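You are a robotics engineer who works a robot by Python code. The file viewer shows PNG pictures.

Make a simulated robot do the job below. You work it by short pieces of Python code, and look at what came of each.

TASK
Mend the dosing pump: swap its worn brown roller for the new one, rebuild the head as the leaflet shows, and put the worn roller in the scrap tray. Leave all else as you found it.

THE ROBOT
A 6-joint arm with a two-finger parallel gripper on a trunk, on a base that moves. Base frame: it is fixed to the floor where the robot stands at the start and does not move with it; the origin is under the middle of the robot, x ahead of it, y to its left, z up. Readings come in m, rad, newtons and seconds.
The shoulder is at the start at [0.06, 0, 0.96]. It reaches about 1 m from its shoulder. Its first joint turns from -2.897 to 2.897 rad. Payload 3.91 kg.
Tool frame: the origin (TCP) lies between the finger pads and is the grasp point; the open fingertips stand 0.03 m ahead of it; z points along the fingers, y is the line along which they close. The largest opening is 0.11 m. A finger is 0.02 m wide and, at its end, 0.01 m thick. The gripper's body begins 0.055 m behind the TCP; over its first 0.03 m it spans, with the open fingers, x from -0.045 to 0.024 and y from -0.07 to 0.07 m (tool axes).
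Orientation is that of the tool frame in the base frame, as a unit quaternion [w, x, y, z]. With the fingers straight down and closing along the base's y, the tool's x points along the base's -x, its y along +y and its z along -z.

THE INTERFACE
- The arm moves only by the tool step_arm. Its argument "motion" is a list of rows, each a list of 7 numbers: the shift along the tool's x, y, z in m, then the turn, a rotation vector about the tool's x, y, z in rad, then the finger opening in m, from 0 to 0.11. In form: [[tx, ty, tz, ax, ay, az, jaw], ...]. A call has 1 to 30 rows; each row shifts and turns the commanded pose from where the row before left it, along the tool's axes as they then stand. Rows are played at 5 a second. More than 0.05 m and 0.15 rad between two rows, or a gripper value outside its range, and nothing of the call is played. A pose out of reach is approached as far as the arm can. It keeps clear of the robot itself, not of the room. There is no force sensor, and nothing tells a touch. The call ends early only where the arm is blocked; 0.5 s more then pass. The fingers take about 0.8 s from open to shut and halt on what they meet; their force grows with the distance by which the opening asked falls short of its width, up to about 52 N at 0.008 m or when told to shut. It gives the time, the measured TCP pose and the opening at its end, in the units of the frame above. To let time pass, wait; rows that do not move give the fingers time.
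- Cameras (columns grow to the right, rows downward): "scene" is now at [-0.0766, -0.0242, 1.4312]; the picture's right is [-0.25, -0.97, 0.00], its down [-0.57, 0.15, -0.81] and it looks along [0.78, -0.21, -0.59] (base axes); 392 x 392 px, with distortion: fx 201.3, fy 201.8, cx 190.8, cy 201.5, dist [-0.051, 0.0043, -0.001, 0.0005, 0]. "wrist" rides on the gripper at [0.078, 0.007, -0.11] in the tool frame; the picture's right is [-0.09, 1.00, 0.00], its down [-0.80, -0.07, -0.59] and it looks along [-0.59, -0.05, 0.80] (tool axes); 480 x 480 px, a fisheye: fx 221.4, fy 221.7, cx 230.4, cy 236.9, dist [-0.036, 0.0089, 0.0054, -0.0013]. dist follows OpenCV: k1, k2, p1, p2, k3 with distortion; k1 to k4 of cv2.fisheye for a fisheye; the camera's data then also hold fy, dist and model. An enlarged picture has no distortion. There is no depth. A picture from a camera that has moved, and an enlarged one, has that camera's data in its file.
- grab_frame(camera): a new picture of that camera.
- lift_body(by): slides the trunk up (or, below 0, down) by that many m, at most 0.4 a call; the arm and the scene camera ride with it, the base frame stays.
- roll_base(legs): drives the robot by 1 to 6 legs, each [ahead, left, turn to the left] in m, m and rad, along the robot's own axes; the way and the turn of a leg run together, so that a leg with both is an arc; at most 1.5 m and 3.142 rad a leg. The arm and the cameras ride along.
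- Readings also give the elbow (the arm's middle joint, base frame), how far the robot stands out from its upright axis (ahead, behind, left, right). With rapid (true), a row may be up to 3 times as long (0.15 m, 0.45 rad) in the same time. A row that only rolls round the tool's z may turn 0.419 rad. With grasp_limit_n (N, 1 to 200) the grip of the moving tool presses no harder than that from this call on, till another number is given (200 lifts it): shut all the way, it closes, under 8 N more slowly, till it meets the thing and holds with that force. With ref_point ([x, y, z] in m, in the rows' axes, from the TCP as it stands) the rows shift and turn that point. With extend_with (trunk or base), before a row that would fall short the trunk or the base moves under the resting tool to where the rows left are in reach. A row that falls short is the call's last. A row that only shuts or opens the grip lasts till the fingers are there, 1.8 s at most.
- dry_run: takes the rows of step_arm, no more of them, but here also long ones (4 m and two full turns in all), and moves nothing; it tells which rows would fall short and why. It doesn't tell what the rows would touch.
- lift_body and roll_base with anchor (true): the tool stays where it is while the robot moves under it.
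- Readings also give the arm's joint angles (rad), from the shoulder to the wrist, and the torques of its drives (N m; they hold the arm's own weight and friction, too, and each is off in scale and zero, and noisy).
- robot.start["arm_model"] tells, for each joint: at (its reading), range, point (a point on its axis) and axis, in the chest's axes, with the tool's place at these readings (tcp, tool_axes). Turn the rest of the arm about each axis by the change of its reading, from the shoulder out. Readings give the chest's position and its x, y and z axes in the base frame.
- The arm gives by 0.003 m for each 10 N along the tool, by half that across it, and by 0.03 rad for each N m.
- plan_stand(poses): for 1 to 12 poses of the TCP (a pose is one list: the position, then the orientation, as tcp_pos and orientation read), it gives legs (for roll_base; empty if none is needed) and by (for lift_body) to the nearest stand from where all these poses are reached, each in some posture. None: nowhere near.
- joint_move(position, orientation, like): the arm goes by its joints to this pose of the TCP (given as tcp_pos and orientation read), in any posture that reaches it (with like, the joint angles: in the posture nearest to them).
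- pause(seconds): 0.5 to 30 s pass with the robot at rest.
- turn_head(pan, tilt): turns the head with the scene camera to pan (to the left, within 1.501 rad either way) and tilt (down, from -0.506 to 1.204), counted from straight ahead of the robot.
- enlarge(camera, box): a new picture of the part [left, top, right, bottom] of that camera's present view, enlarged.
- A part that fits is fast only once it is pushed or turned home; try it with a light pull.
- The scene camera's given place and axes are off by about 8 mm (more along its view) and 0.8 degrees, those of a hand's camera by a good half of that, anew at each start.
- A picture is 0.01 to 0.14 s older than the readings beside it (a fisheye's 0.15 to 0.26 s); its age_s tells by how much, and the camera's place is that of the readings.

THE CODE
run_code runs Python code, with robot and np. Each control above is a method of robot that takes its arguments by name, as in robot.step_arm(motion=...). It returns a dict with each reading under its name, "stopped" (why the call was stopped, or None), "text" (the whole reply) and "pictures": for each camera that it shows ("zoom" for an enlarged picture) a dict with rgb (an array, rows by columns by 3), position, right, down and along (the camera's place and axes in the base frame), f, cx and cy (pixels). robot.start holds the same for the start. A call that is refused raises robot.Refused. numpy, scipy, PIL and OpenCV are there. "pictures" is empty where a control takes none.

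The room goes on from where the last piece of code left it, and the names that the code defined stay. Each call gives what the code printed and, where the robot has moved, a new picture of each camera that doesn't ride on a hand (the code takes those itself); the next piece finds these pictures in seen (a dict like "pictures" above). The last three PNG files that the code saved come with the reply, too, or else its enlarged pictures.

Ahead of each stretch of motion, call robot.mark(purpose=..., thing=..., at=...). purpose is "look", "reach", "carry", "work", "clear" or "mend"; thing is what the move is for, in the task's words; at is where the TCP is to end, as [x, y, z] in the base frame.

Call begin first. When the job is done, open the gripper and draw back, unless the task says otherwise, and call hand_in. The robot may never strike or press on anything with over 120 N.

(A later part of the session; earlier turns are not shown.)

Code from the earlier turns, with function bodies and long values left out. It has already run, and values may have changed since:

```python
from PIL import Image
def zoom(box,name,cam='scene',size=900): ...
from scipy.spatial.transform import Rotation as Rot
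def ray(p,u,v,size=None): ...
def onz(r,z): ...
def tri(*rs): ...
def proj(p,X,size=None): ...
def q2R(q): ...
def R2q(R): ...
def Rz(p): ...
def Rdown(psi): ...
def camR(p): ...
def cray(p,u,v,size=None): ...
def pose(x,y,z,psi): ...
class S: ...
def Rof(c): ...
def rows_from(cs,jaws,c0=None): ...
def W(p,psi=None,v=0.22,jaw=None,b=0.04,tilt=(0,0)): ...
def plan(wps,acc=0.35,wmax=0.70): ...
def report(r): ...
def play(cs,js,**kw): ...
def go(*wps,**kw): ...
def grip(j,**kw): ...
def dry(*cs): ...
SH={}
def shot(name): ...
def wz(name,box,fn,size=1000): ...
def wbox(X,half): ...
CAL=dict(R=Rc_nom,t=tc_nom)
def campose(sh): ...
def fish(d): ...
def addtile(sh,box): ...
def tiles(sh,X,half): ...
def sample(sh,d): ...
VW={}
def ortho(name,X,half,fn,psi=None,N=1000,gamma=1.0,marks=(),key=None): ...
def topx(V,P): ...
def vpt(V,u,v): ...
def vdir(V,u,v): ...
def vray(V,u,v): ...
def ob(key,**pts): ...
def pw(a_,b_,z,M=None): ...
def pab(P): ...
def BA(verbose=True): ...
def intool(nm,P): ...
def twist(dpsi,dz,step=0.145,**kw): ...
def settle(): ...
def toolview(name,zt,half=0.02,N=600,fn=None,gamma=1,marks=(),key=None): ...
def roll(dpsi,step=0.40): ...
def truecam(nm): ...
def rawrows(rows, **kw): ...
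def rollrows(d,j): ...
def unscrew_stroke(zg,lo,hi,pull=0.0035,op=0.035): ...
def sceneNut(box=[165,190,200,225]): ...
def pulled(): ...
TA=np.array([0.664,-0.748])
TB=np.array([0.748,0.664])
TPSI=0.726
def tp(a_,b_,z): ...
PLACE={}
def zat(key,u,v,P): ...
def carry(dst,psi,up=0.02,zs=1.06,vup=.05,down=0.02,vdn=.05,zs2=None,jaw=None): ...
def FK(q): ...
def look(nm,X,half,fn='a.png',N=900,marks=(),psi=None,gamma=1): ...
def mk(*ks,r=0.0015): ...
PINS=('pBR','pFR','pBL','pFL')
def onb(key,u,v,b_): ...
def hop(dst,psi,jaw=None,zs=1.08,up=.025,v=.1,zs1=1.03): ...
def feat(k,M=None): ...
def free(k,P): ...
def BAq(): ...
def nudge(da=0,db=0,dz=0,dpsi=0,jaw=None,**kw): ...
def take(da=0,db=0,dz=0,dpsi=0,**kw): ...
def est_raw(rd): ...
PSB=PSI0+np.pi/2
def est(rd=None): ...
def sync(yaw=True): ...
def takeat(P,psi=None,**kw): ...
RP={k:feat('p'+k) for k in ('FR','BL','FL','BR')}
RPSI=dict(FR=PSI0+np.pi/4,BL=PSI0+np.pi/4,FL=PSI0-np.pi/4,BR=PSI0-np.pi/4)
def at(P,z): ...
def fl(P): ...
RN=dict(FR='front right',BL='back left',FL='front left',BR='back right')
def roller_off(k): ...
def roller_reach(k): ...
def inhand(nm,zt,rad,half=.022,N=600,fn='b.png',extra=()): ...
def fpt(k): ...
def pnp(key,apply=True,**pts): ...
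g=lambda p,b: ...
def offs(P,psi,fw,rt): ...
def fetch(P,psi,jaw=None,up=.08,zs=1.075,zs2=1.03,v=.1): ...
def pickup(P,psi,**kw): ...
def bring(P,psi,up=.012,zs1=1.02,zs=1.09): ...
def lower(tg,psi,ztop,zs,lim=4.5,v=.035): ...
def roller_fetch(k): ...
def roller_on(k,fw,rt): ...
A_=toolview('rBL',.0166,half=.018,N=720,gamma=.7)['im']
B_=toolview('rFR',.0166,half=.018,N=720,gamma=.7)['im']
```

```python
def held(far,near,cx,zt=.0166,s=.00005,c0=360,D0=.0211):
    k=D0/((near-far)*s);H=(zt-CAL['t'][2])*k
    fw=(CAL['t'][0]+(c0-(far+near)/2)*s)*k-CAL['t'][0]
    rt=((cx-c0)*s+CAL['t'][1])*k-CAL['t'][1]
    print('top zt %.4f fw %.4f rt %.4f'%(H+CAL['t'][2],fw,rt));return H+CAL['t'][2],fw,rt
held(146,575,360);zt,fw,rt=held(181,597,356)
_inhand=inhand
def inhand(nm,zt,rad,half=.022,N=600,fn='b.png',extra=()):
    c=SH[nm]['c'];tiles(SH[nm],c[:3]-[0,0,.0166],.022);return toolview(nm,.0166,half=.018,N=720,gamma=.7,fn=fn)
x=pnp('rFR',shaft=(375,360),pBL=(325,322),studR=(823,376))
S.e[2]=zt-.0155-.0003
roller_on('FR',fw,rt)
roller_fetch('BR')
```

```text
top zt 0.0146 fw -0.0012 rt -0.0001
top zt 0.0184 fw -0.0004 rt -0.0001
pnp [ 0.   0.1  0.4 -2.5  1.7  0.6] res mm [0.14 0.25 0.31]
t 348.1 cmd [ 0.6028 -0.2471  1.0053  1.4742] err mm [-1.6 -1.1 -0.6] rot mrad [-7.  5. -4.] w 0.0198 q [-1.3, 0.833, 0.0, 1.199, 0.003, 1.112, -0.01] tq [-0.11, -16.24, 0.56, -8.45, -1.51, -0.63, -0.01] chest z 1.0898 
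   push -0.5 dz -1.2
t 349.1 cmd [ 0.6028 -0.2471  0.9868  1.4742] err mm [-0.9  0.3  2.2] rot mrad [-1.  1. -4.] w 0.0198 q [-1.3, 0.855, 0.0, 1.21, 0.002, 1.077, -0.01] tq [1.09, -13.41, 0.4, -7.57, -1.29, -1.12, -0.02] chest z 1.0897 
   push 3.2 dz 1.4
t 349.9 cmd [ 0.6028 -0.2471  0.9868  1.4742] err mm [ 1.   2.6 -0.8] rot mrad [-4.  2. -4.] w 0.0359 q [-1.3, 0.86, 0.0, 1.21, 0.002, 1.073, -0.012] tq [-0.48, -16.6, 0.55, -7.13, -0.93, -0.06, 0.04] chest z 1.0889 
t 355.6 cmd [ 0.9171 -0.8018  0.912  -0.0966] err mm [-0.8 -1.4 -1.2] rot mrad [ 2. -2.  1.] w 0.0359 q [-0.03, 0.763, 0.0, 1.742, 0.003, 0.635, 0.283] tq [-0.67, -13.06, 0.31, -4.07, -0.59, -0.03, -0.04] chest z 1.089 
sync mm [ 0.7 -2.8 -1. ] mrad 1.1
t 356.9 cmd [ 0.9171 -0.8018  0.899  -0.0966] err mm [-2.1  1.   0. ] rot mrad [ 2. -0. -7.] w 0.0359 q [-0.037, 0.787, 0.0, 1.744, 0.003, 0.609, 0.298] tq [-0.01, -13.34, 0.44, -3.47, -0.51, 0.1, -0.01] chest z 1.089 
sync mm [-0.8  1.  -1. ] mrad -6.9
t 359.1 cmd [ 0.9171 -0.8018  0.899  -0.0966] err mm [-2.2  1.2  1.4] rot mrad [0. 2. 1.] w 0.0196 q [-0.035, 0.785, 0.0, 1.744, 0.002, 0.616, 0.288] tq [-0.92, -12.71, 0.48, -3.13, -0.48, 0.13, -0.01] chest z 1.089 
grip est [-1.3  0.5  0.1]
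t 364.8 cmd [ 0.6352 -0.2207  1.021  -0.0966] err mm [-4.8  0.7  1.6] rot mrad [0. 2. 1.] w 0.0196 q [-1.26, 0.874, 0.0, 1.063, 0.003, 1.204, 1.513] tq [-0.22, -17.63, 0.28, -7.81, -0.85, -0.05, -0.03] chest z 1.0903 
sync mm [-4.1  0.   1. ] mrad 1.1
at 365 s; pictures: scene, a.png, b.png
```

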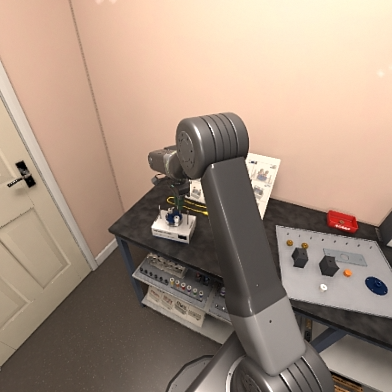

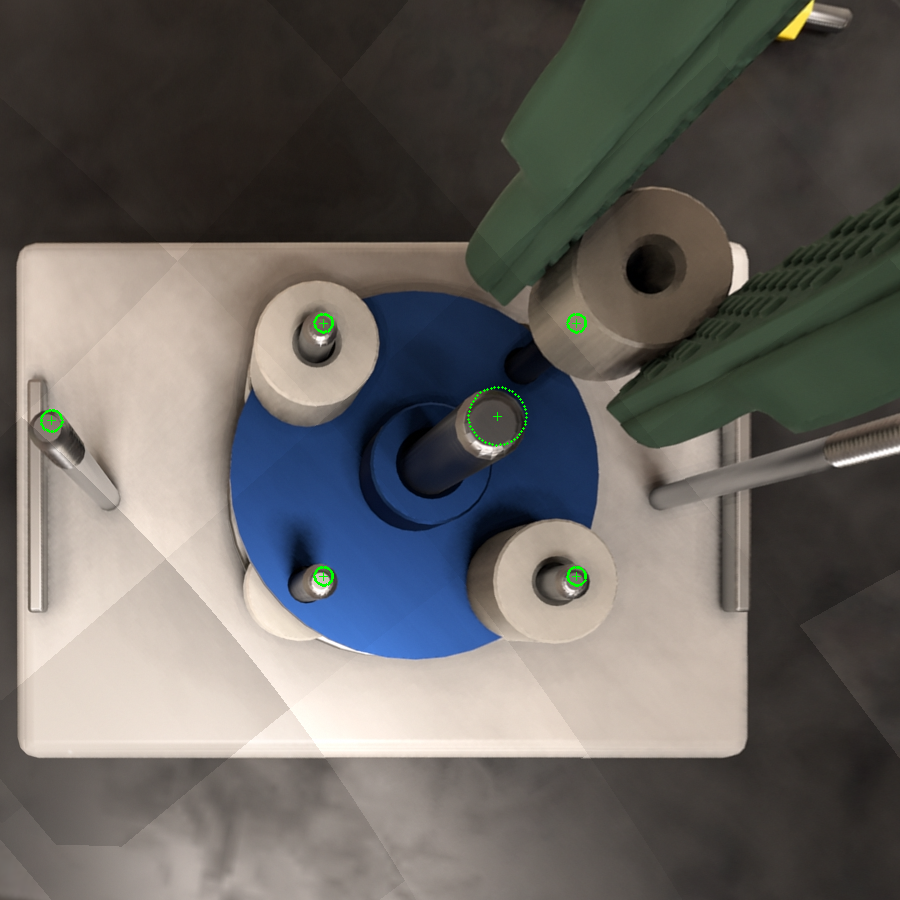

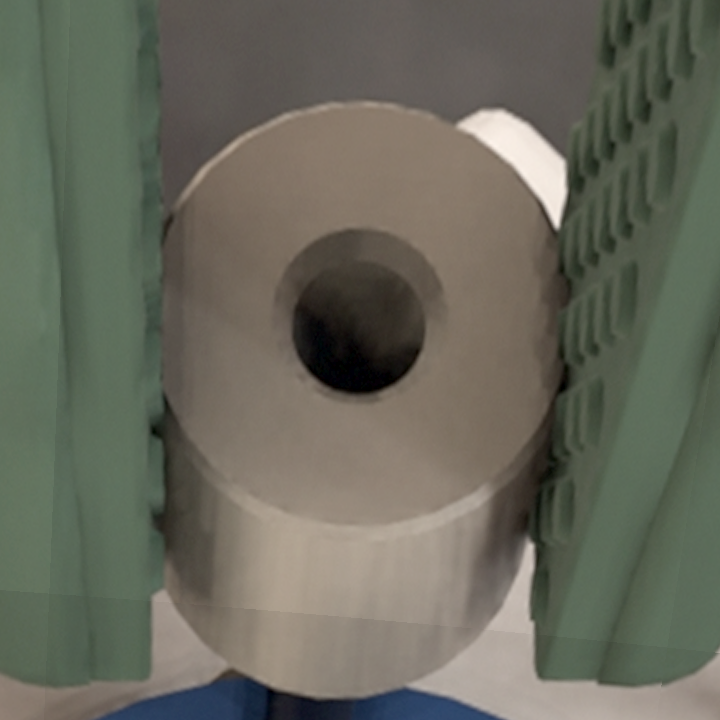

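```python
zt,fw,rt=held(101,524,359)
x=pnp('rBR',shaft=(494,418),pBL=(320,326),pFL=(319,579),pFR=(573,579),studL=(47,425))
S.e[2]=zt-.0155-.0003
roller_on('BR',fw,rt)
roller_fetch('FL')
```

```text
top zt 0.0163 fw 0.0022 rt -0.0001
pnp [ 0.8 -0.2 -0.1  0.   0.9 -0.4] res mm [0.23 0.06 0.15 0.04 0.12]
t 366.4 cmd [ 0.633  -0.2206  1.0032 -0.0966] err mm [-1.3  1.2  7.8] rot mrad [-2.  4.  1.] w 0.0196 q [-1.255, 0.895, 0.0, 1.061, 0.007, 1.185, 1.508] tq [0.2, -12.7, 0.57, -5.08, -0.83, -1.1, 0.04] chest z 1.0891 
   push 7.2 dz 6.2
CATCH
Traceback (most recent call last):
  File "code59", line 5, in <module>
    roller_on('BR',fw,rt)
    ~~~~~~~~~^^^^^^^^^^^^
  File "code56", line 5, in roller_on
    assert ok
           ^^
AssertionError
at 366 s; pictures: scene
```

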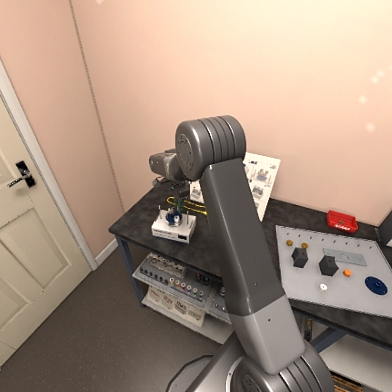

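```python
settle();cmd=S.c.copy();sync()
nm='c1'
V=look(nm,pw(0,0,.977),0.07,N=900,fn=None)
V=ortho(nm,pw(0,0,.977),0.075,'a.png',N=900,marks=mk(*PINS,'studL','studR')+[(pw(0,0,1.0018),.004)])
inhand(nm,0,0)
zq=zoom([163,198,189,224],'c.png',size=700)
```

```text
sync mm [-0.2  0.2  5.4] mrad 1.1
at 367 s; pictures: scene, a.png, b.png, c.png
```

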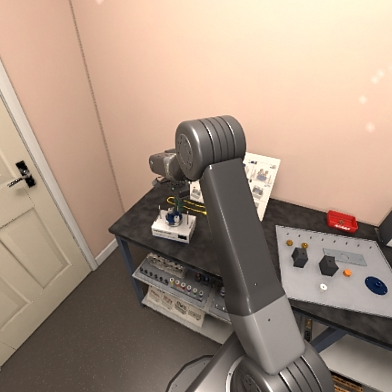

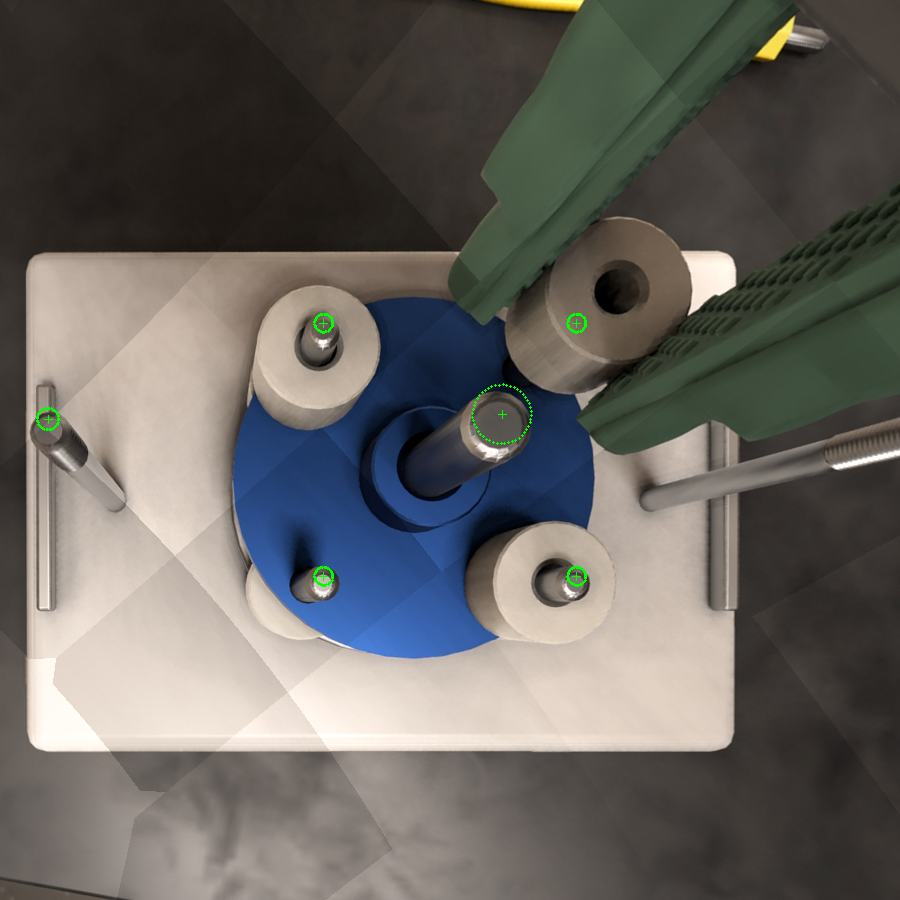

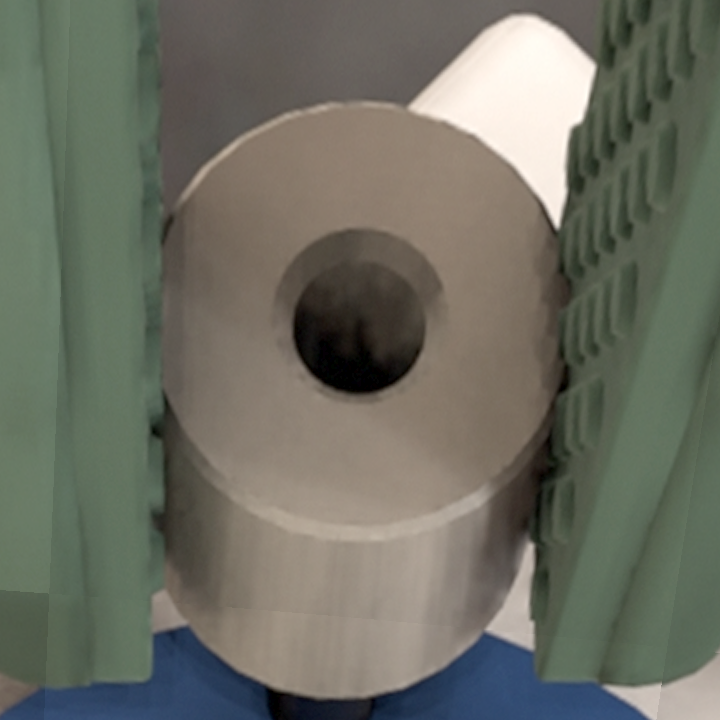

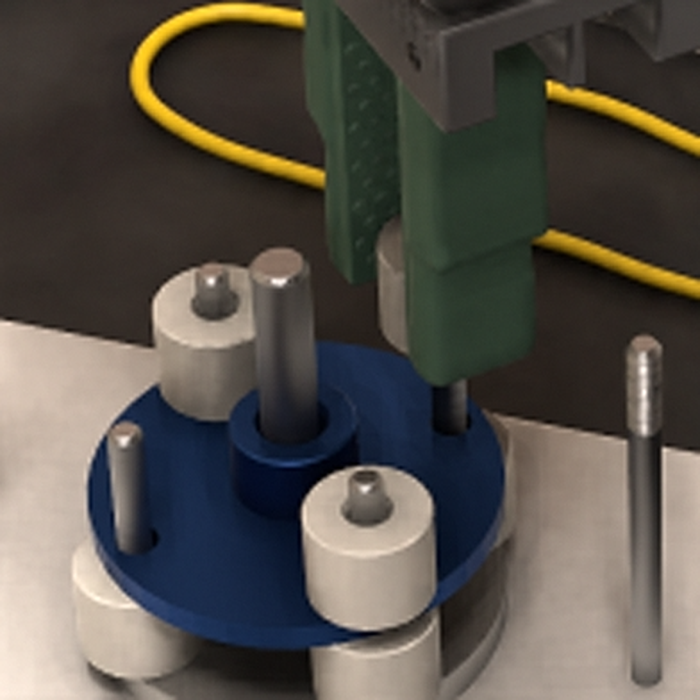

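```python
x=pnp('c1',shaft=(499,418),pBL=(322,328),pFL=(321,581),pFR=(574,580),studL=(45,426))
Rt=Rot.from_rotvec(S.tiltv).as_matrix()@Rof(S.c)
Bc=S.c[:3]+Rt@np.array([-.0022,.0001,.0343]);print(S.c,Bc,Bc-RP['BR'],S.last['joint torques'])
```

```text
pnp [ 0.9  0.1  0.  -0.8  2.4 -0.9] res mm [0.24 0.15 0.1  0.07 0.14]
[ 0.6336 -0.2203  1.0087 -0.0968  0.      0.    ] [ 0.6357 -0.2204  0.9744] [ 0.0005  0.0003 -0.0028] [0.9, -12.49, 0.29, -6.72, -0.84, -1.11, 0.01]
at 367 s; pictures: none, as the robot has not moved
```

```python
S.c=cmd.copy()
robot.mark(purpose='mend',thing='upper roller, back right',at=fl(at(RP['BR'],1.0)))
def wiggle(dx=0,dy=0,ease=.002,amp=.1):
    c0=S.c.copy();c0[:2]+=[dx,dy];cs=[]
    for dz,dp in ((ease,0),(ease,amp),(ease/2,0),(0,-amp*.6),(0,0)):
        c=c0.copy();c[2]+=dz;c[3]+=dp;cs.append(c)
    play(cs,[S.jaw]*len(cs));print('   dz',round((est()[0][2]-S.c[2])*1000,1),pulled())
wiggle(-.0005,-.0005,ease=.003)
```

```text
t 368.5 cmd [ 0.6325 -0.2211  1.0032 -0.0966] err mm [-1.4  1.4  0.9] rot mrad [-2.  4. -1.] w 0.0196 q [-1.257, 0.899, 0.0, 1.072, 0.005, 1.173, 1.511] tq [1.05, -17.24, 0.46, -9.32, -1.38, -0.55, -0.01] chest z 1.0899 
   dz 0.2 -26.56
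at 368 s; pictures: scene
```

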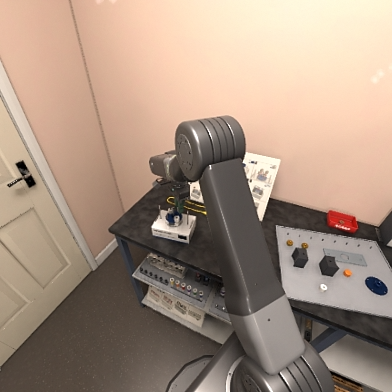

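```python
robot.mark(purpose='carry',thing='upper roller, back right',at=fl(at(RP['BR'],.985)))
go(W(at(S.c,.985),v=.05));print(pulled())
grip(0.036)
roller_fetch('FL')
```

```text
t 369.5 cmd [ 0.6325 -0.2211  0.985  -0.0966] err mm [-0.1  1.9  2. ] rot mrad [-4.  6.  1.] w 0.0196 q [-1.257, 0.923, 0.0, 1.08, 0.005, 1.141, 1.511] tq [1.17, -16.61, 0.68, -9.32, -1.54, -1.16, -0.04] chest z 1.0899 
-25.93
t 370.1 cmd [ 0.6325 -0.2211  0.985  -0.0966] err mm [1.8 3.6 0. ] rot mrad [2. 2. 1.] w 0.0357 q [-1.255, 0.923, 0.0, 1.082, 0.002, 1.131, 1.513] tq [-0.73, -17.77, 0.32, -7.53, -0.98, -0.08, 0.01] chest z 1.0898 
t 376.2 cmd [ 0.884  -0.7654  0.912  -0.0966] err mm [ 0.4  2.2 -0.6] rot mrad [4. 2. 3.] w 0.0357 q [-0.136, 0.726, 0.0, 1.822, 0.007, 0.592, 0.387] tq [-1.18, -12.19, 0.38, -4.1, -0.57, 0.08, 0.0] chest z 1.0906 
sync mm [ 1.   1.5 -1.2] mrad 3.1
t 377.4 cmd [ 0.884  -0.7654  0.899  -0.0966] err mm [-1.4 -0.1  0.1] rot mrad [4. 2. 1.] w 0.0357 q [-0.133, 0.754, 0.0, 1.827, 0.007, 0.56, 0.384] tq [-0.13, -12.95, 0.57, -3.29, -0.49, -0.02, 0.0] chest z 1.0906 
sync mm [-0.1 -0.7  0.1] mrad 1.1
t 378.9 cmd [ 0.884  -0.7654  0.899  -0.0966] err mm [-1.2  0.   0. ] rot mrad [2. 8. 1.] w 0.0198 q [-0.133, 0.756, 0.0, 1.824, 0.007, 0.565, 0.384] tq [-0.45, -12.08, 0.46, -3.66, -0.54, 0.04, -0.02] chest z 1.0906 
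grip est [ 0.1 -0.6 -0.2]
t 384.7 cmd [ 0.5759 -0.215   1.021  -0.0966] err mm [0.4 4.4 3.2] rot mrad [2. 6. 1.] w 0.0194 q [-1.347, 0.867, 0.0, 1.073, 0.005, 1.197, 1.602] tq [-0.19, -17.09, 0.51, -8.15, -0.82, -0.06, -0.04] chest z 1.0887 
sync mm [1.4 3.8 1.5] mrad -0.9
at 385 s; pictures: scene, a.png, b.png
```

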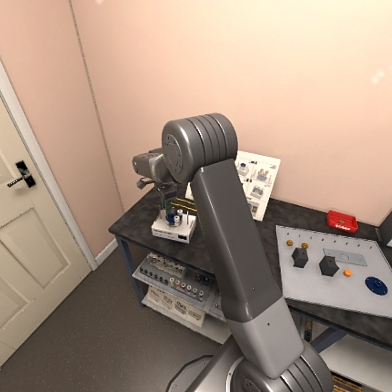

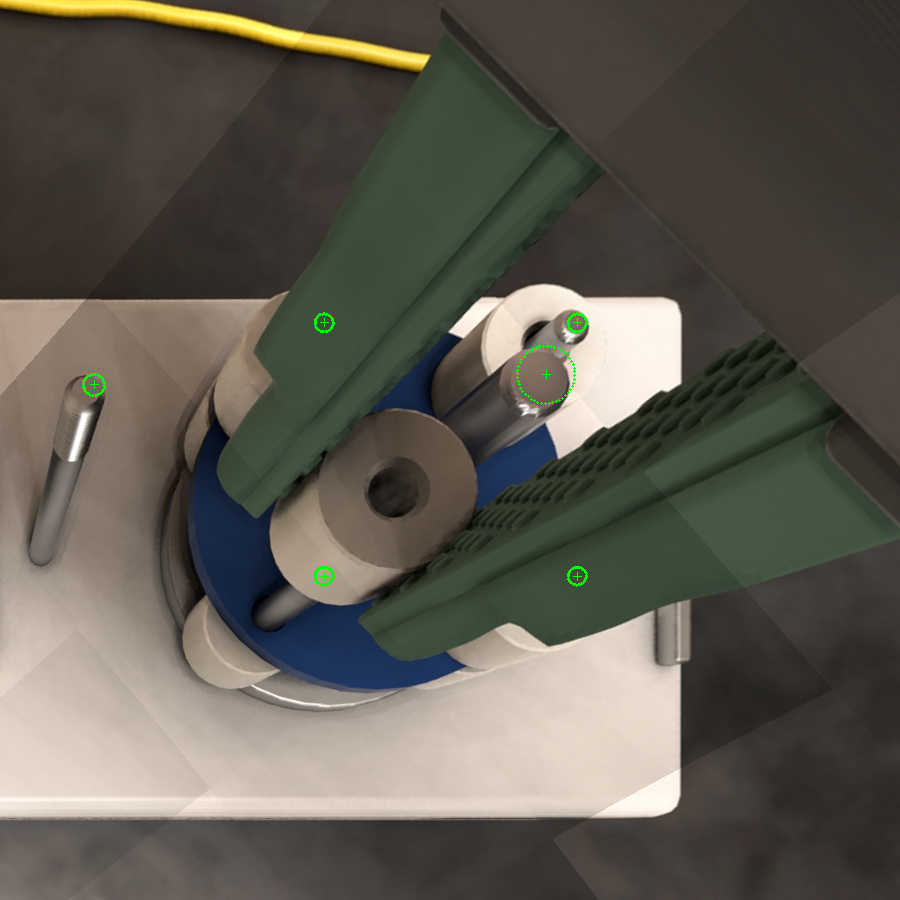

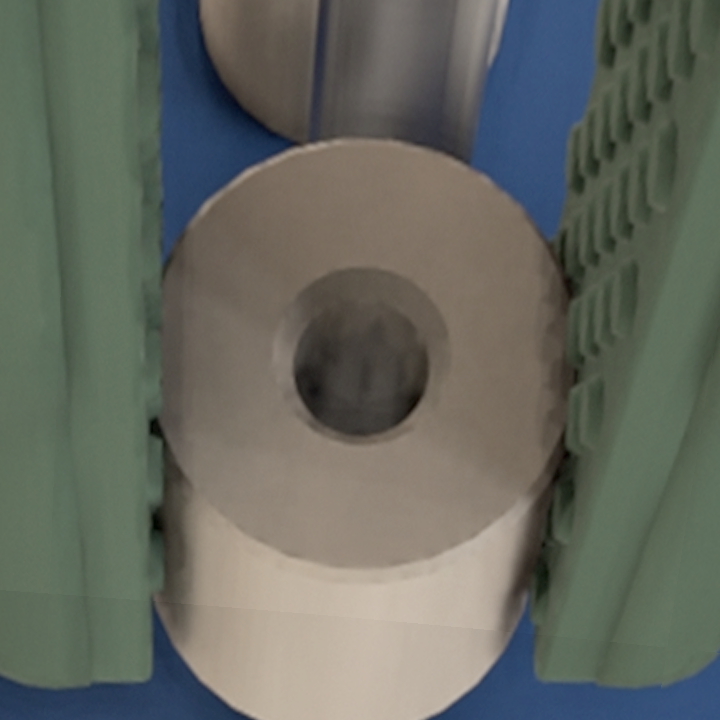

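```python
def lower(tg,psi,ztop,zs,lim=3.5,v=.035,tw=0,amp=.08):
    t0=pulled()
    for i,z in enumerate(zs):
        if i==0: go(W(at(tg,ztop),psi,v=.04,b=.002),W(at(tg,z),psi+tw,v=v))
        else: go(W(at(tg,z),psi+tw,v=v if i<len(zs)-1 else .05))
        d=pulled()-t0;ez=(est()[0][2]-z)*1000;print('   push',round(d,1),'dz',round(ez,1))
        if i<len(zs)-1 and d>lim and ez>2.5: print('CATCH');return False
    return True
def roller_on(k,fw,rt):
    tg=offs(RP[k],RPSI[k],fw,rt);zb=.0335+S.e[2]
    ok=lower(tg,RPSI[k],.9772+zb+.004,[.9772+zb-.008,.9517+zb-.001],tw=.15)
    assert ok
    grip(0.036)
zt,fw,rt=held(138,568,362)
x=pnp('rFL',shaft=(538,376),pBR=(572,323),studL=(87,388))
S.e[2]=zt-.0155-.0003
roller_on('FL',fw,rt)
D=PLACE['discU'];print(D)
robot.mark(purpose='reach',thing='upper blue disc',at=fl(D[:3]))
fetch(at(D,.918),TPSI+np.pi/2)
V=look('d1',at(D,.8695),0.045,psi=TPSI,N=750,marks=[(at(D,.8825),.011),(at(D,.8695),.036)])
zq=zoom([156,196,191,231],'c.png',size=600)
```

```text
top zt 0.0143 fw -0.0010 rt -0.0001
pnp [ 0.8 -0.7  0.3  1.5  3.8 -1.2] res mm [0.07 0.06 0.06]
t 387.3 cmd [ 0.5769 -0.2151  1.0012  0.0534] err mm [-1.4  0.7 -1.6] rot mrad [ 2.  2. -1.] w 0.0194 q [-1.347, 0.887, 0.0, 1.107, 0.005, 1.145, 1.456] tq [1.24, -16.39, 0.66, -7.02, -1.63, 0.09, -0.01] chest z 1.0887 
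   push 1.7 dz -2.4
t 388.4 cmd [ 0.5769 -0.2151  0.9827  0.0534] err mm [-1.  -0.4  1.4] rot mrad [ 6.  2. -3.] w 0.0194 q [-1.347, 0.906, 0.0, 1.122, 0.005, 1.108, 1.456] tq [3.35, -14.93, 0.36, -5.46, -1.57, 0.76, -0.02] chest z 1.0899 
   push 4.7 dz 0.8
t 389.5 cmd [ 0.5769 -0.2151  0.9827  0.0534] err mm [ 1.1 -0.3 -0. ] rot mrad [ 4.  2. -3.] w 0.0357 q [-1.346, 0.908, 0.0, 1.122, 0.005, 1.107, 1.454] tq [-0.94, -17.22, 0.16, -7.54, -0.84, 0.03, 0.05] chest z 1.0893 
[ 1.059  -0.8806  0.9012  2.2943  0.      0.    ]
t 396.4 cmd [ 1.059  -0.8806  0.918   2.2968] err mm [-2.6  0.5 -1.1] rot mrad [ 1.  2. -0.] w 0.0357 q [0.15, 0.955, 0.0, 1.258, 0.002, 0.932, -2.286] tq [-0.72, -17.12, 0.48, -6.12, -0.87, -0.1, 0.01] chest z 1.0911 
sync mm [-1.1 -0.4 -1.1] mrad 0.3
at 397 s; pictures: scene, a.png, c.png
```

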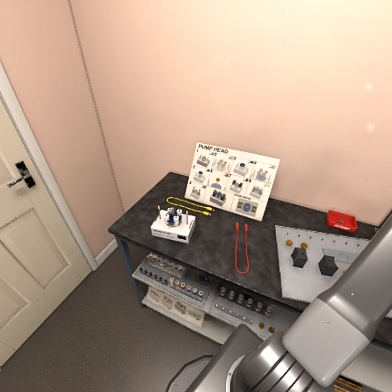

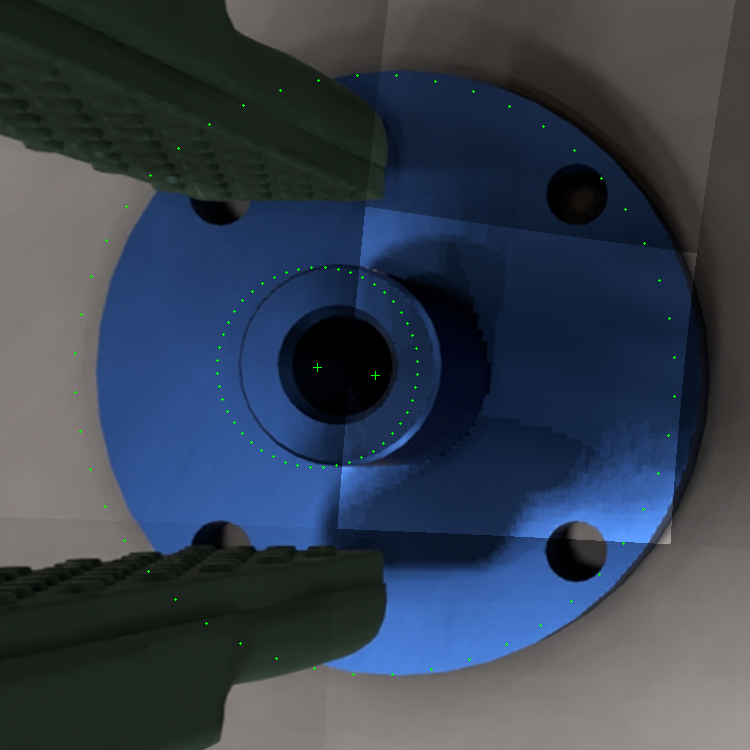

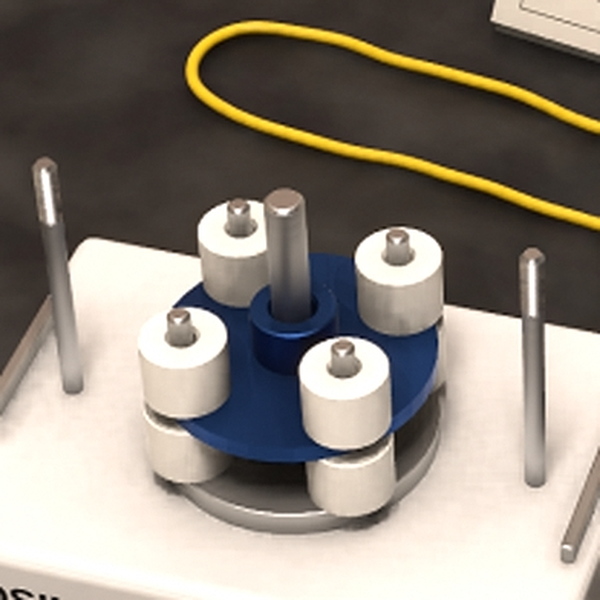

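```python
P=vpt(VW['d1'],398,372.5)
e=pickup(at(P,.9022),TPSI+np.pi/2,grasp_limit_n=25)
robot.mark(purpose='carry',thing='upper blue disc',at=fl(pw(0,0,1.008)))
bring(pw(0,0,1.049),PSB,zs1=1.04,zs=1.10)
V=look('d2',pw(.005,0,S.c[2]-.0335),0.065,N=1100,marks=mk('studR','studL','pFR','pBR')+[(S.c[:3]+pw(sa*.0212,sb*.0212,-.0335)-pw(0,0,0),.0036,(255,255,0)) for sa in(1,-1) for sb in(1,-1)]+[(S.c[:3]-[0,0,.0335],.036,(255,255,0))])
print(topx(V,S.c[:3]-[0,0,.0335]))
```

```text
t 398.1 cmd [ 1.0611 -0.8825  0.9022  2.2968] err mm [-1.1 -2.   1.1] rot mrad [ 1.  2. -0.] w 0.0357 q [0.155, 0.988, 0.0, 1.241, 0.002, 0.916, -2.293] tq [-0.58, -16.93, 0.35, -6.03, -0.79, -0.1, -0.05] chest z 1.0911 
sync mm [ 1.1 -2.2  0.6] mrad 0.3
t 399.8 cmd [ 1.0611 -0.8825  0.9022  2.2968] err mm [-1.3  1.6 -0.7] rot mrad [-2.  1. -2.] w 0.0199 q [0.148, 0.986, 0.0, 1.25, -0.002, 0.906, -2.283] tq [-1.15, -17.05, 0.28, -6.55, -0.81, 0.07, 0.04] chest z 1.0911 
grip est [ 0.4  1.3 -0.8]
t 406.2 cmd [ 0.6056 -0.2178  1.049   2.2596] err mm [0.7 2.6 0.6] rot mrad [ 3.  1. -1.] w 0.0201 q [-1.3, 0.843, 0.0, 1.042, 0.0, 1.255, -0.799] tq [-0.33, -17.11, 0.85, -8.39, -0.92, -0.07, -0.03] chest z 1.0894 
sync mm [ 1.3  2.1 -0.9] mrad -0.0
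[501.0658 530.5502]
at 407 s; pictures: scene, a.png
```

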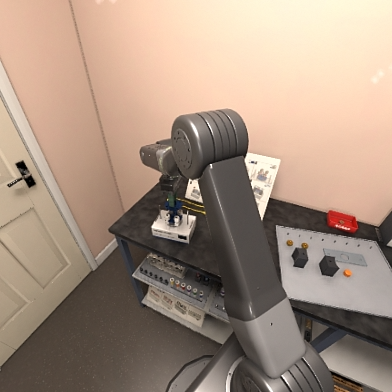

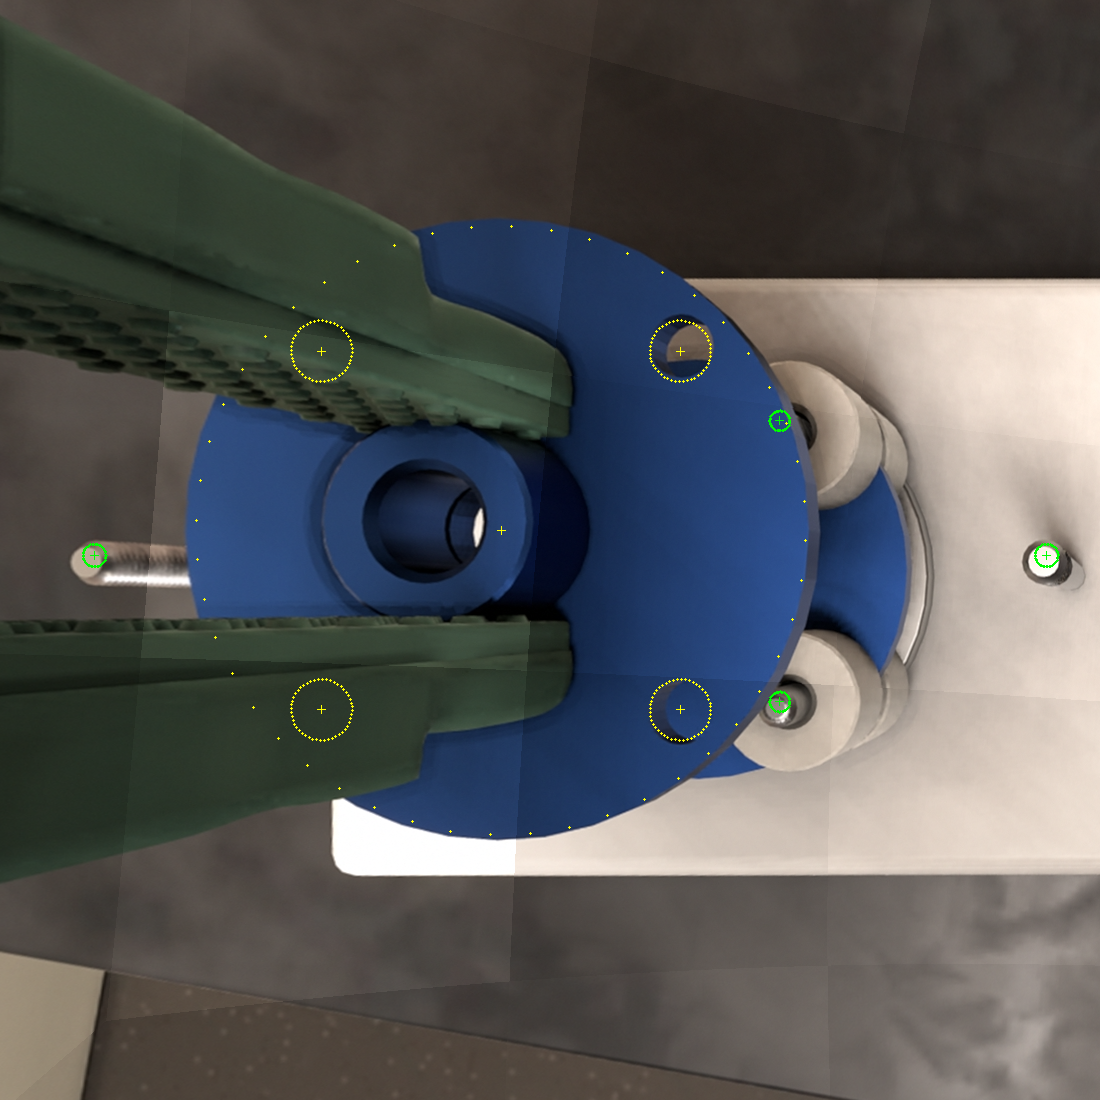

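```python
x=pnp('d2',studL=(88,562),studR=(1045,561),pFR=(778,708))
tg=pw(-.0011,0,0)
ok=lower(tg,PSB+.002,1.042,[1.027,1.0035])
settle()
V=look('d3',pw(.012,0,.974),0.045,N=600,marks=mk(*PINS))
zq=zoom([156,196,191,231],'c.png',size=700)
```

```text
pnp [ 0.8  0.3 -0.8  1.5  0.4 -0.8] res mm [0.07 0.02 0.06]
t 407.8 cmd [ 0.6049 -0.217   1.027   2.2616] err mm [-2.8  0.4  1. ] rot mrad [ 4. -2. -3.] w 0.0201 q [-1.306, 0.86, 0.0, 1.072, 0.0, 1.208, -0.792] tq [-1.27, -16.78, 0.36, -7.96, -0.89, 0.14, 0.02] chest z 1.0894 
   push 0.7 dz 0.2
t 408.9 cmd [ 0.6049 -0.217   1.0035  2.2616] err mm [-2.2 -0.5  1.9] rot mrad [ 2. -1.  0.] w 0.0201 q [-1.306, 0.883, 0.0, 1.096, -0.002, 1.155, -0.794] tq [-0.75, -15.99, 0.17, -6.45, -0.44, 0.77, -0.05] chest z 1.0894 
   push 3.0 dz 1.6
at 409 s; pictures: scene, a.png, c.png
```

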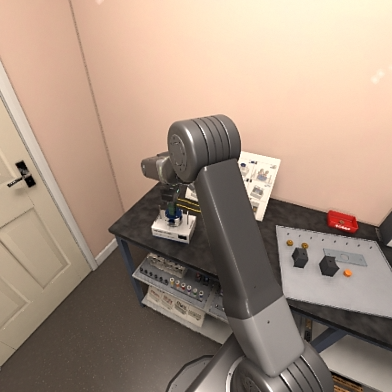

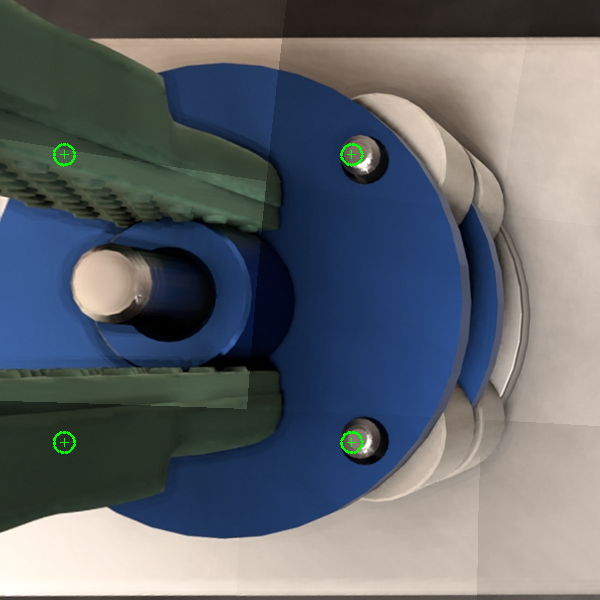

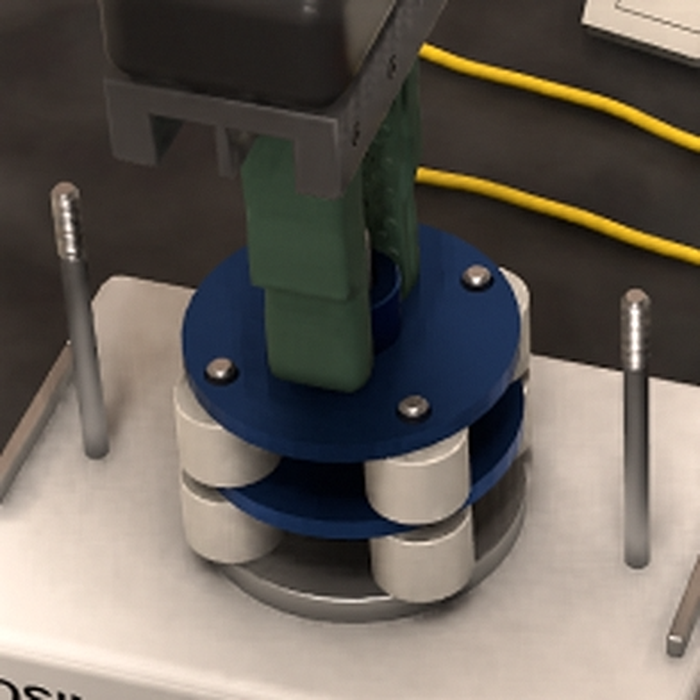

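```python
grip(0.038)
D=np.array([1.0202,-0.7917,.899])
robot.mark(purpose='reach',thing='orange cap',at=fl(D))
fetch(at(D,.918),TPSI+np.pi/2)
V=look('e1',at(D,.883),0.025,psi=TPSI,N=500,marks=[(at(D,.883),.012)])
```

```text
t 410.5 cmd [ 0.6049 -0.217   1.0035  2.2616] err mm [-2.6 -0.4  2.3] rot mrad [0. 0. 0.] w 0.0377 q [-1.307, 0.885, 0.0, 1.098, 0.0, 1.155, -0.792] tq [-0.85, -16.6, 0.48, -8.04, -0.95, 0.03, 0.04] chest z 1.0894 
t 416.6 cmd [ 1.0202 -0.7917  0.918   2.2968] err mm [-3.5 -0.9  0.6] rot mrad [-4.  2. -3.] w 0.0377 q [-0.014, 0.883, 0.0, 1.41, -0.003, 0.848, -2.119] tq [-0.73, -15.46, 0.45, -5.84, -0.74, -0.1, -0.02] chest z 1.0886 
sync mm [-2.5 -1.5  0. ] mrad -2.3
at 417 s; pictures: scene, a.png
```

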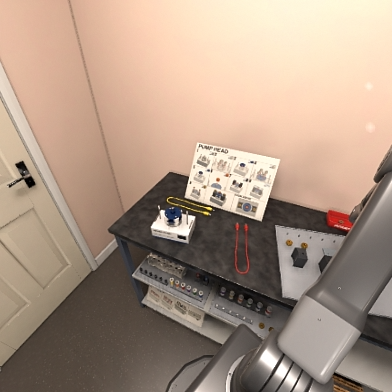

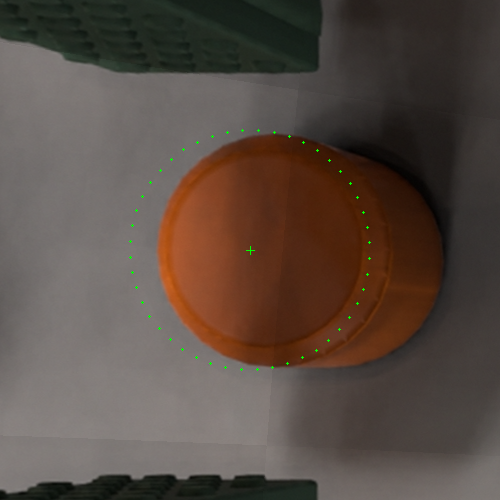

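```python
P=D+np.r_[TA*.0006,0]
e=pickup(at(P,.8985),TPSI+np.pi/2,grasp_limit_n=35)
robot.mark(purpose='carry',thing='orange cap',at=fl(pw(0,0,1.022)))
bring(pw(0,0,1.046),PSB,zs1=1.04,zs=1.10)
V=look('e2',pw(.005,0,.985),0.075,N=900,marks=mk('studR','studL',*PINS))
inhand('e2',0,0)
```

```text
t 418.0 cmd [ 1.0206 -0.7921  0.8985  2.2968] err mm [0.3 1.8 1.1] rot mrad [-3.  3. -3.] w 0.0377 q [-0.017, 0.923, 0.0, 1.401, -0.003, 0.819, -2.115] tq [-0.96, -16.4, 0.46, -5.65, -0.74, -0.08, 0.01] chest z 1.0886 
sync mm [1.  1.2 0.3] mrad -2.3
t 420.0 cmd [ 1.0206 -0.7921  0.8985  2.2968] err mm [-2.5  0.2  1.3] rot mrad [ 1.  2. -3.] w 0.0226 q [-0.014, 0.923, 0.0, 1.403, 0.002, 0.817, -2.124] tq [-0.92, -15.56, 0.2, -6.24, -0.73, 0.12, 0.03] chest z 1.0886 
grip est [-1.  -0.1  0.1]
t 426.0 cmd [ 0.6056 -0.2178  1.046   2.2596] err mm [-4.6 -1.6  0.8] rot mrad [-5.  3.  2.] w 0.0226 q [-1.306, 0.84, 0.0, 1.052, 0.002, 1.251, -0.794] tq [-0.02, -16.49, 0.36, -8.12, -0.98, -0.02, -0.06] chest z 1.0896 
sync mm [-2.7 -0.8 -0.2] mrad 2.6
at 427 s; pictures: scene, a.png, b.png
```

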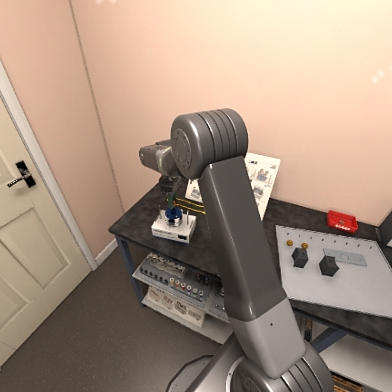

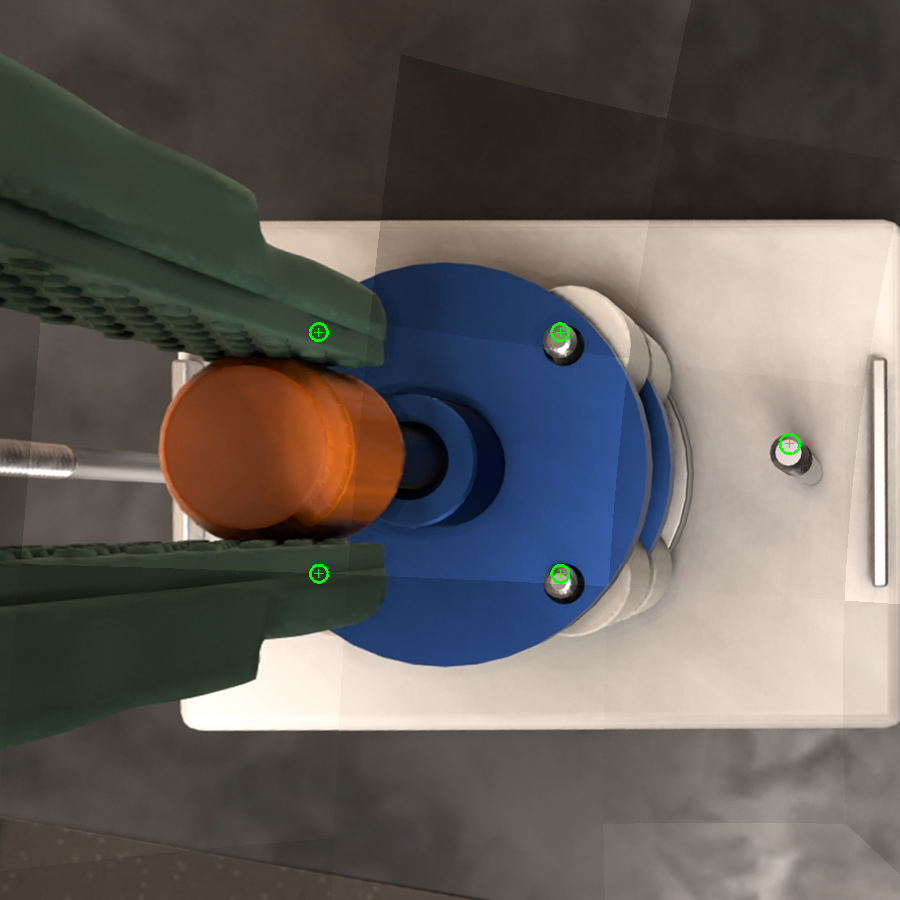

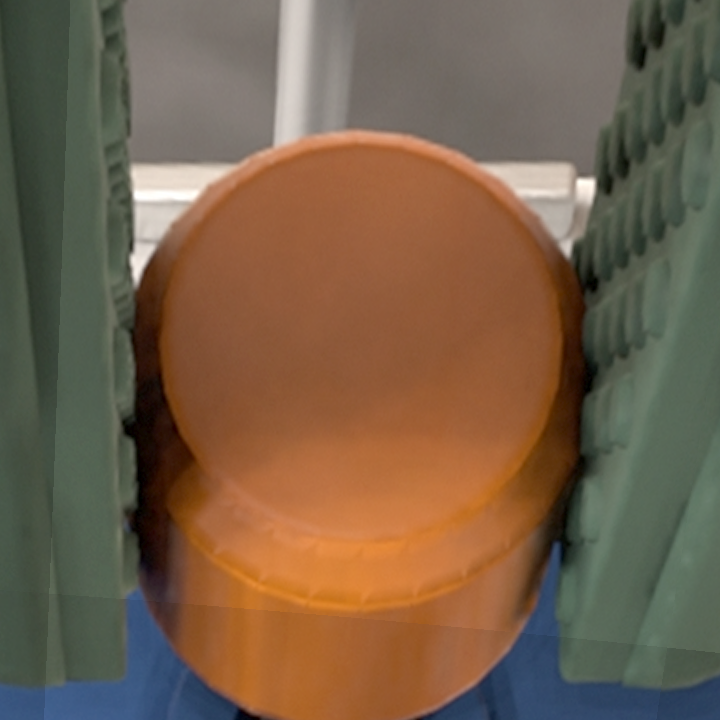

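```python
x=pnp('e2',studR=(789,450),pBR=(560,340),pFR=(560,580))
tg=offs(pw(0,0,0),PSB,.0008,0)
ok=lower(tg,PSB,1.039,[1.0265,1.0175],tw=.15)
settle()
zs6=zoom([165,190,200,225],'c.png')
zq=zoom([156,196,191,231],'c.png',size=700)
```

```text
pnp [ 1.   0.7  0.4 -2.8  1.  -0.3] res mm [0.22 0.2  0.04]
t 428.6 cmd [ 0.6061 -0.2185  1.0265  2.4096] err mm [-0.9 -0.1  1.6] rot mrad [ 8.  3. -0.] w 0.0226 q [-1.3, 0.855, 0.0, 1.082, 0.003, 1.196, -0.949] tq [1.17, -16.16, 0.11, -6.43, -1.37, 0.58, -0.01] chest z 1.0895 
   push 2.7 dz 0.7
t 429.2 cmd [ 0.6061 -0.2185  1.0175  2.4096] err mm [-1.5 -1.   4.3] rot mrad [ 8. -1. -0.] w 0.0226 q [-1.302, 0.86, 0.0, 1.089, 0.002, 1.178, -0.946] tq [-0.4, -12.72, 0.2, -3.79, -0.58, 0.78, 0.02] chest z 1.0897 
   push 8.8 dz 4.0
at 430 s; pictures: scene, c.png
```

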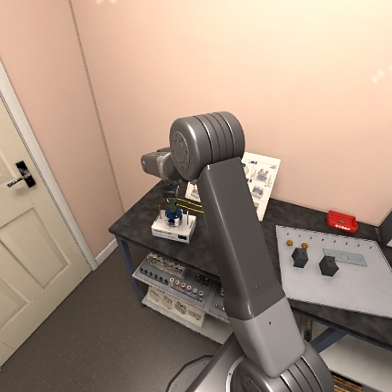

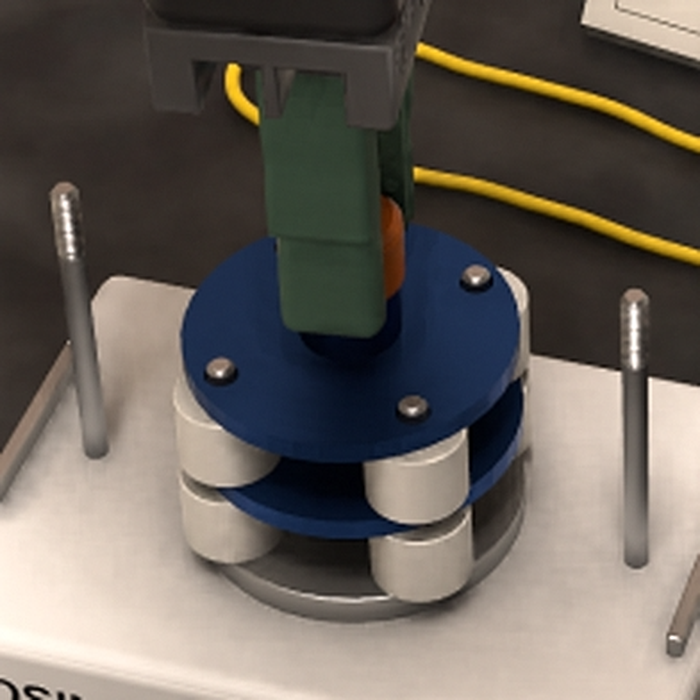

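```python
c=S.c.copy();c[2]=1.021
play([c,c],[0.0,0.040]);settle();sync()
V=look('e3',pw(.02,0,.985),0.055,marks=mk('studR','cap',*PINS))
zq=zoom([156,196,191,231],'c.png',size=700)
```

```text
t 430.8 cmd [ 0.6061 -0.2185  1.021   2.4096] err mm [-0.8 -0.7  0.7] rot mrad [ 1.  4. -2.] w 0.0403 q [-1.3, 0.862, 0.0, 1.086, 0.005, 1.19, -0.949] tq [-0.61, -16.51, 0.57, -8.41, -0.96, 0.12, 0.01] chest z 1.0896 
sync mm [ 0.3 -1.  -0.4] mrad -1.4
at 431 s; pictures: scene, a.png, c.png
```

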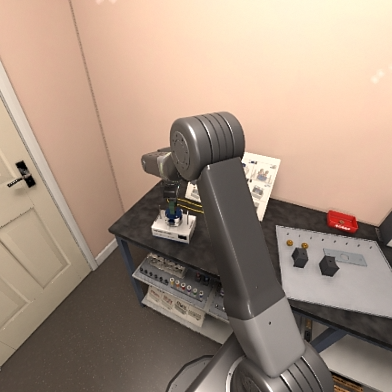

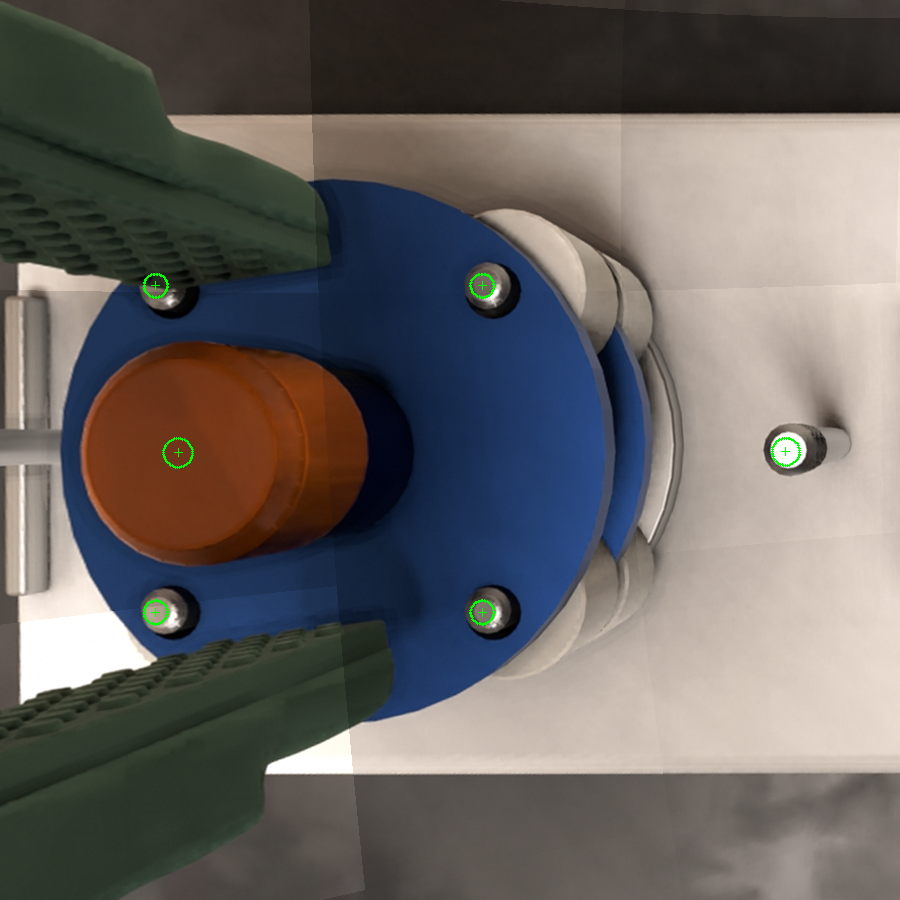

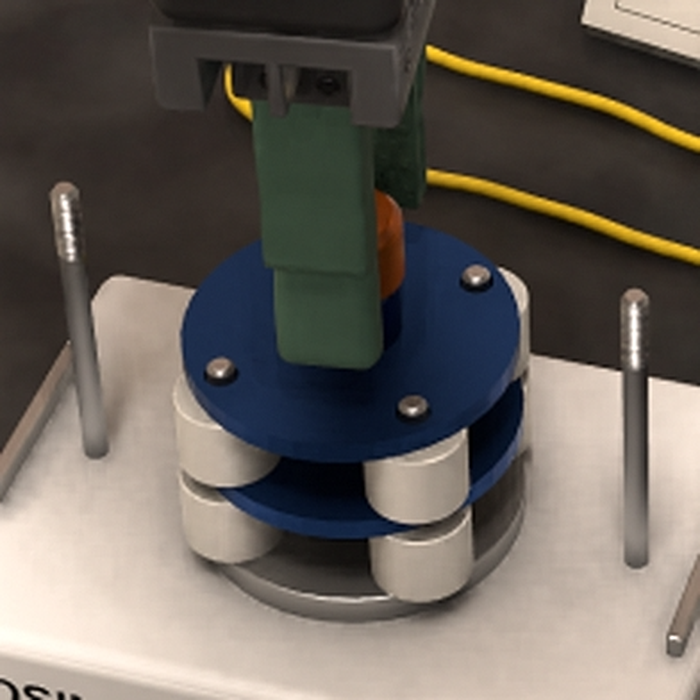

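```python
D=np.array([0.9665,-0.7278,.932])
robot.mark(purpose='reach',thing='left shoe',at=fl(D))
fetch(at(D,.950),TPSI+np.pi/2,jaw=0.070,zs2=1.05)
def shoemarks(D,s): return [(at(D,.923),.0035)]+[(at(D,.923)+np.r_[TA*a_*s+TB*b_,0],.001) for a_ in(.013,-.0253) for b_ in(.025,-.025)]
V=look('f1',at(D,.923),0.04,psi=TPSI,N=800,marks=shoemarks(D,-1),gamma=.6)
```

```text
t 436.8 cmd [ 0.9665 -0.7278  0.95    2.2968] err mm [2.1 0.7 1.4] rot mrad [-1.  3.  4.] w 0.0695 q [-0.161, 0.768, 0.0, 1.536, 0.002, 0.84, -1.983] tq [-0.75, -13.66, 0.47, -5.46, -0.87, -0.09, 0.03] chest z 1.0888 
sync mm [ 2.2  0.7 -0.6] mrad 4.8
at 437 s; pictures: scene, a.png
```

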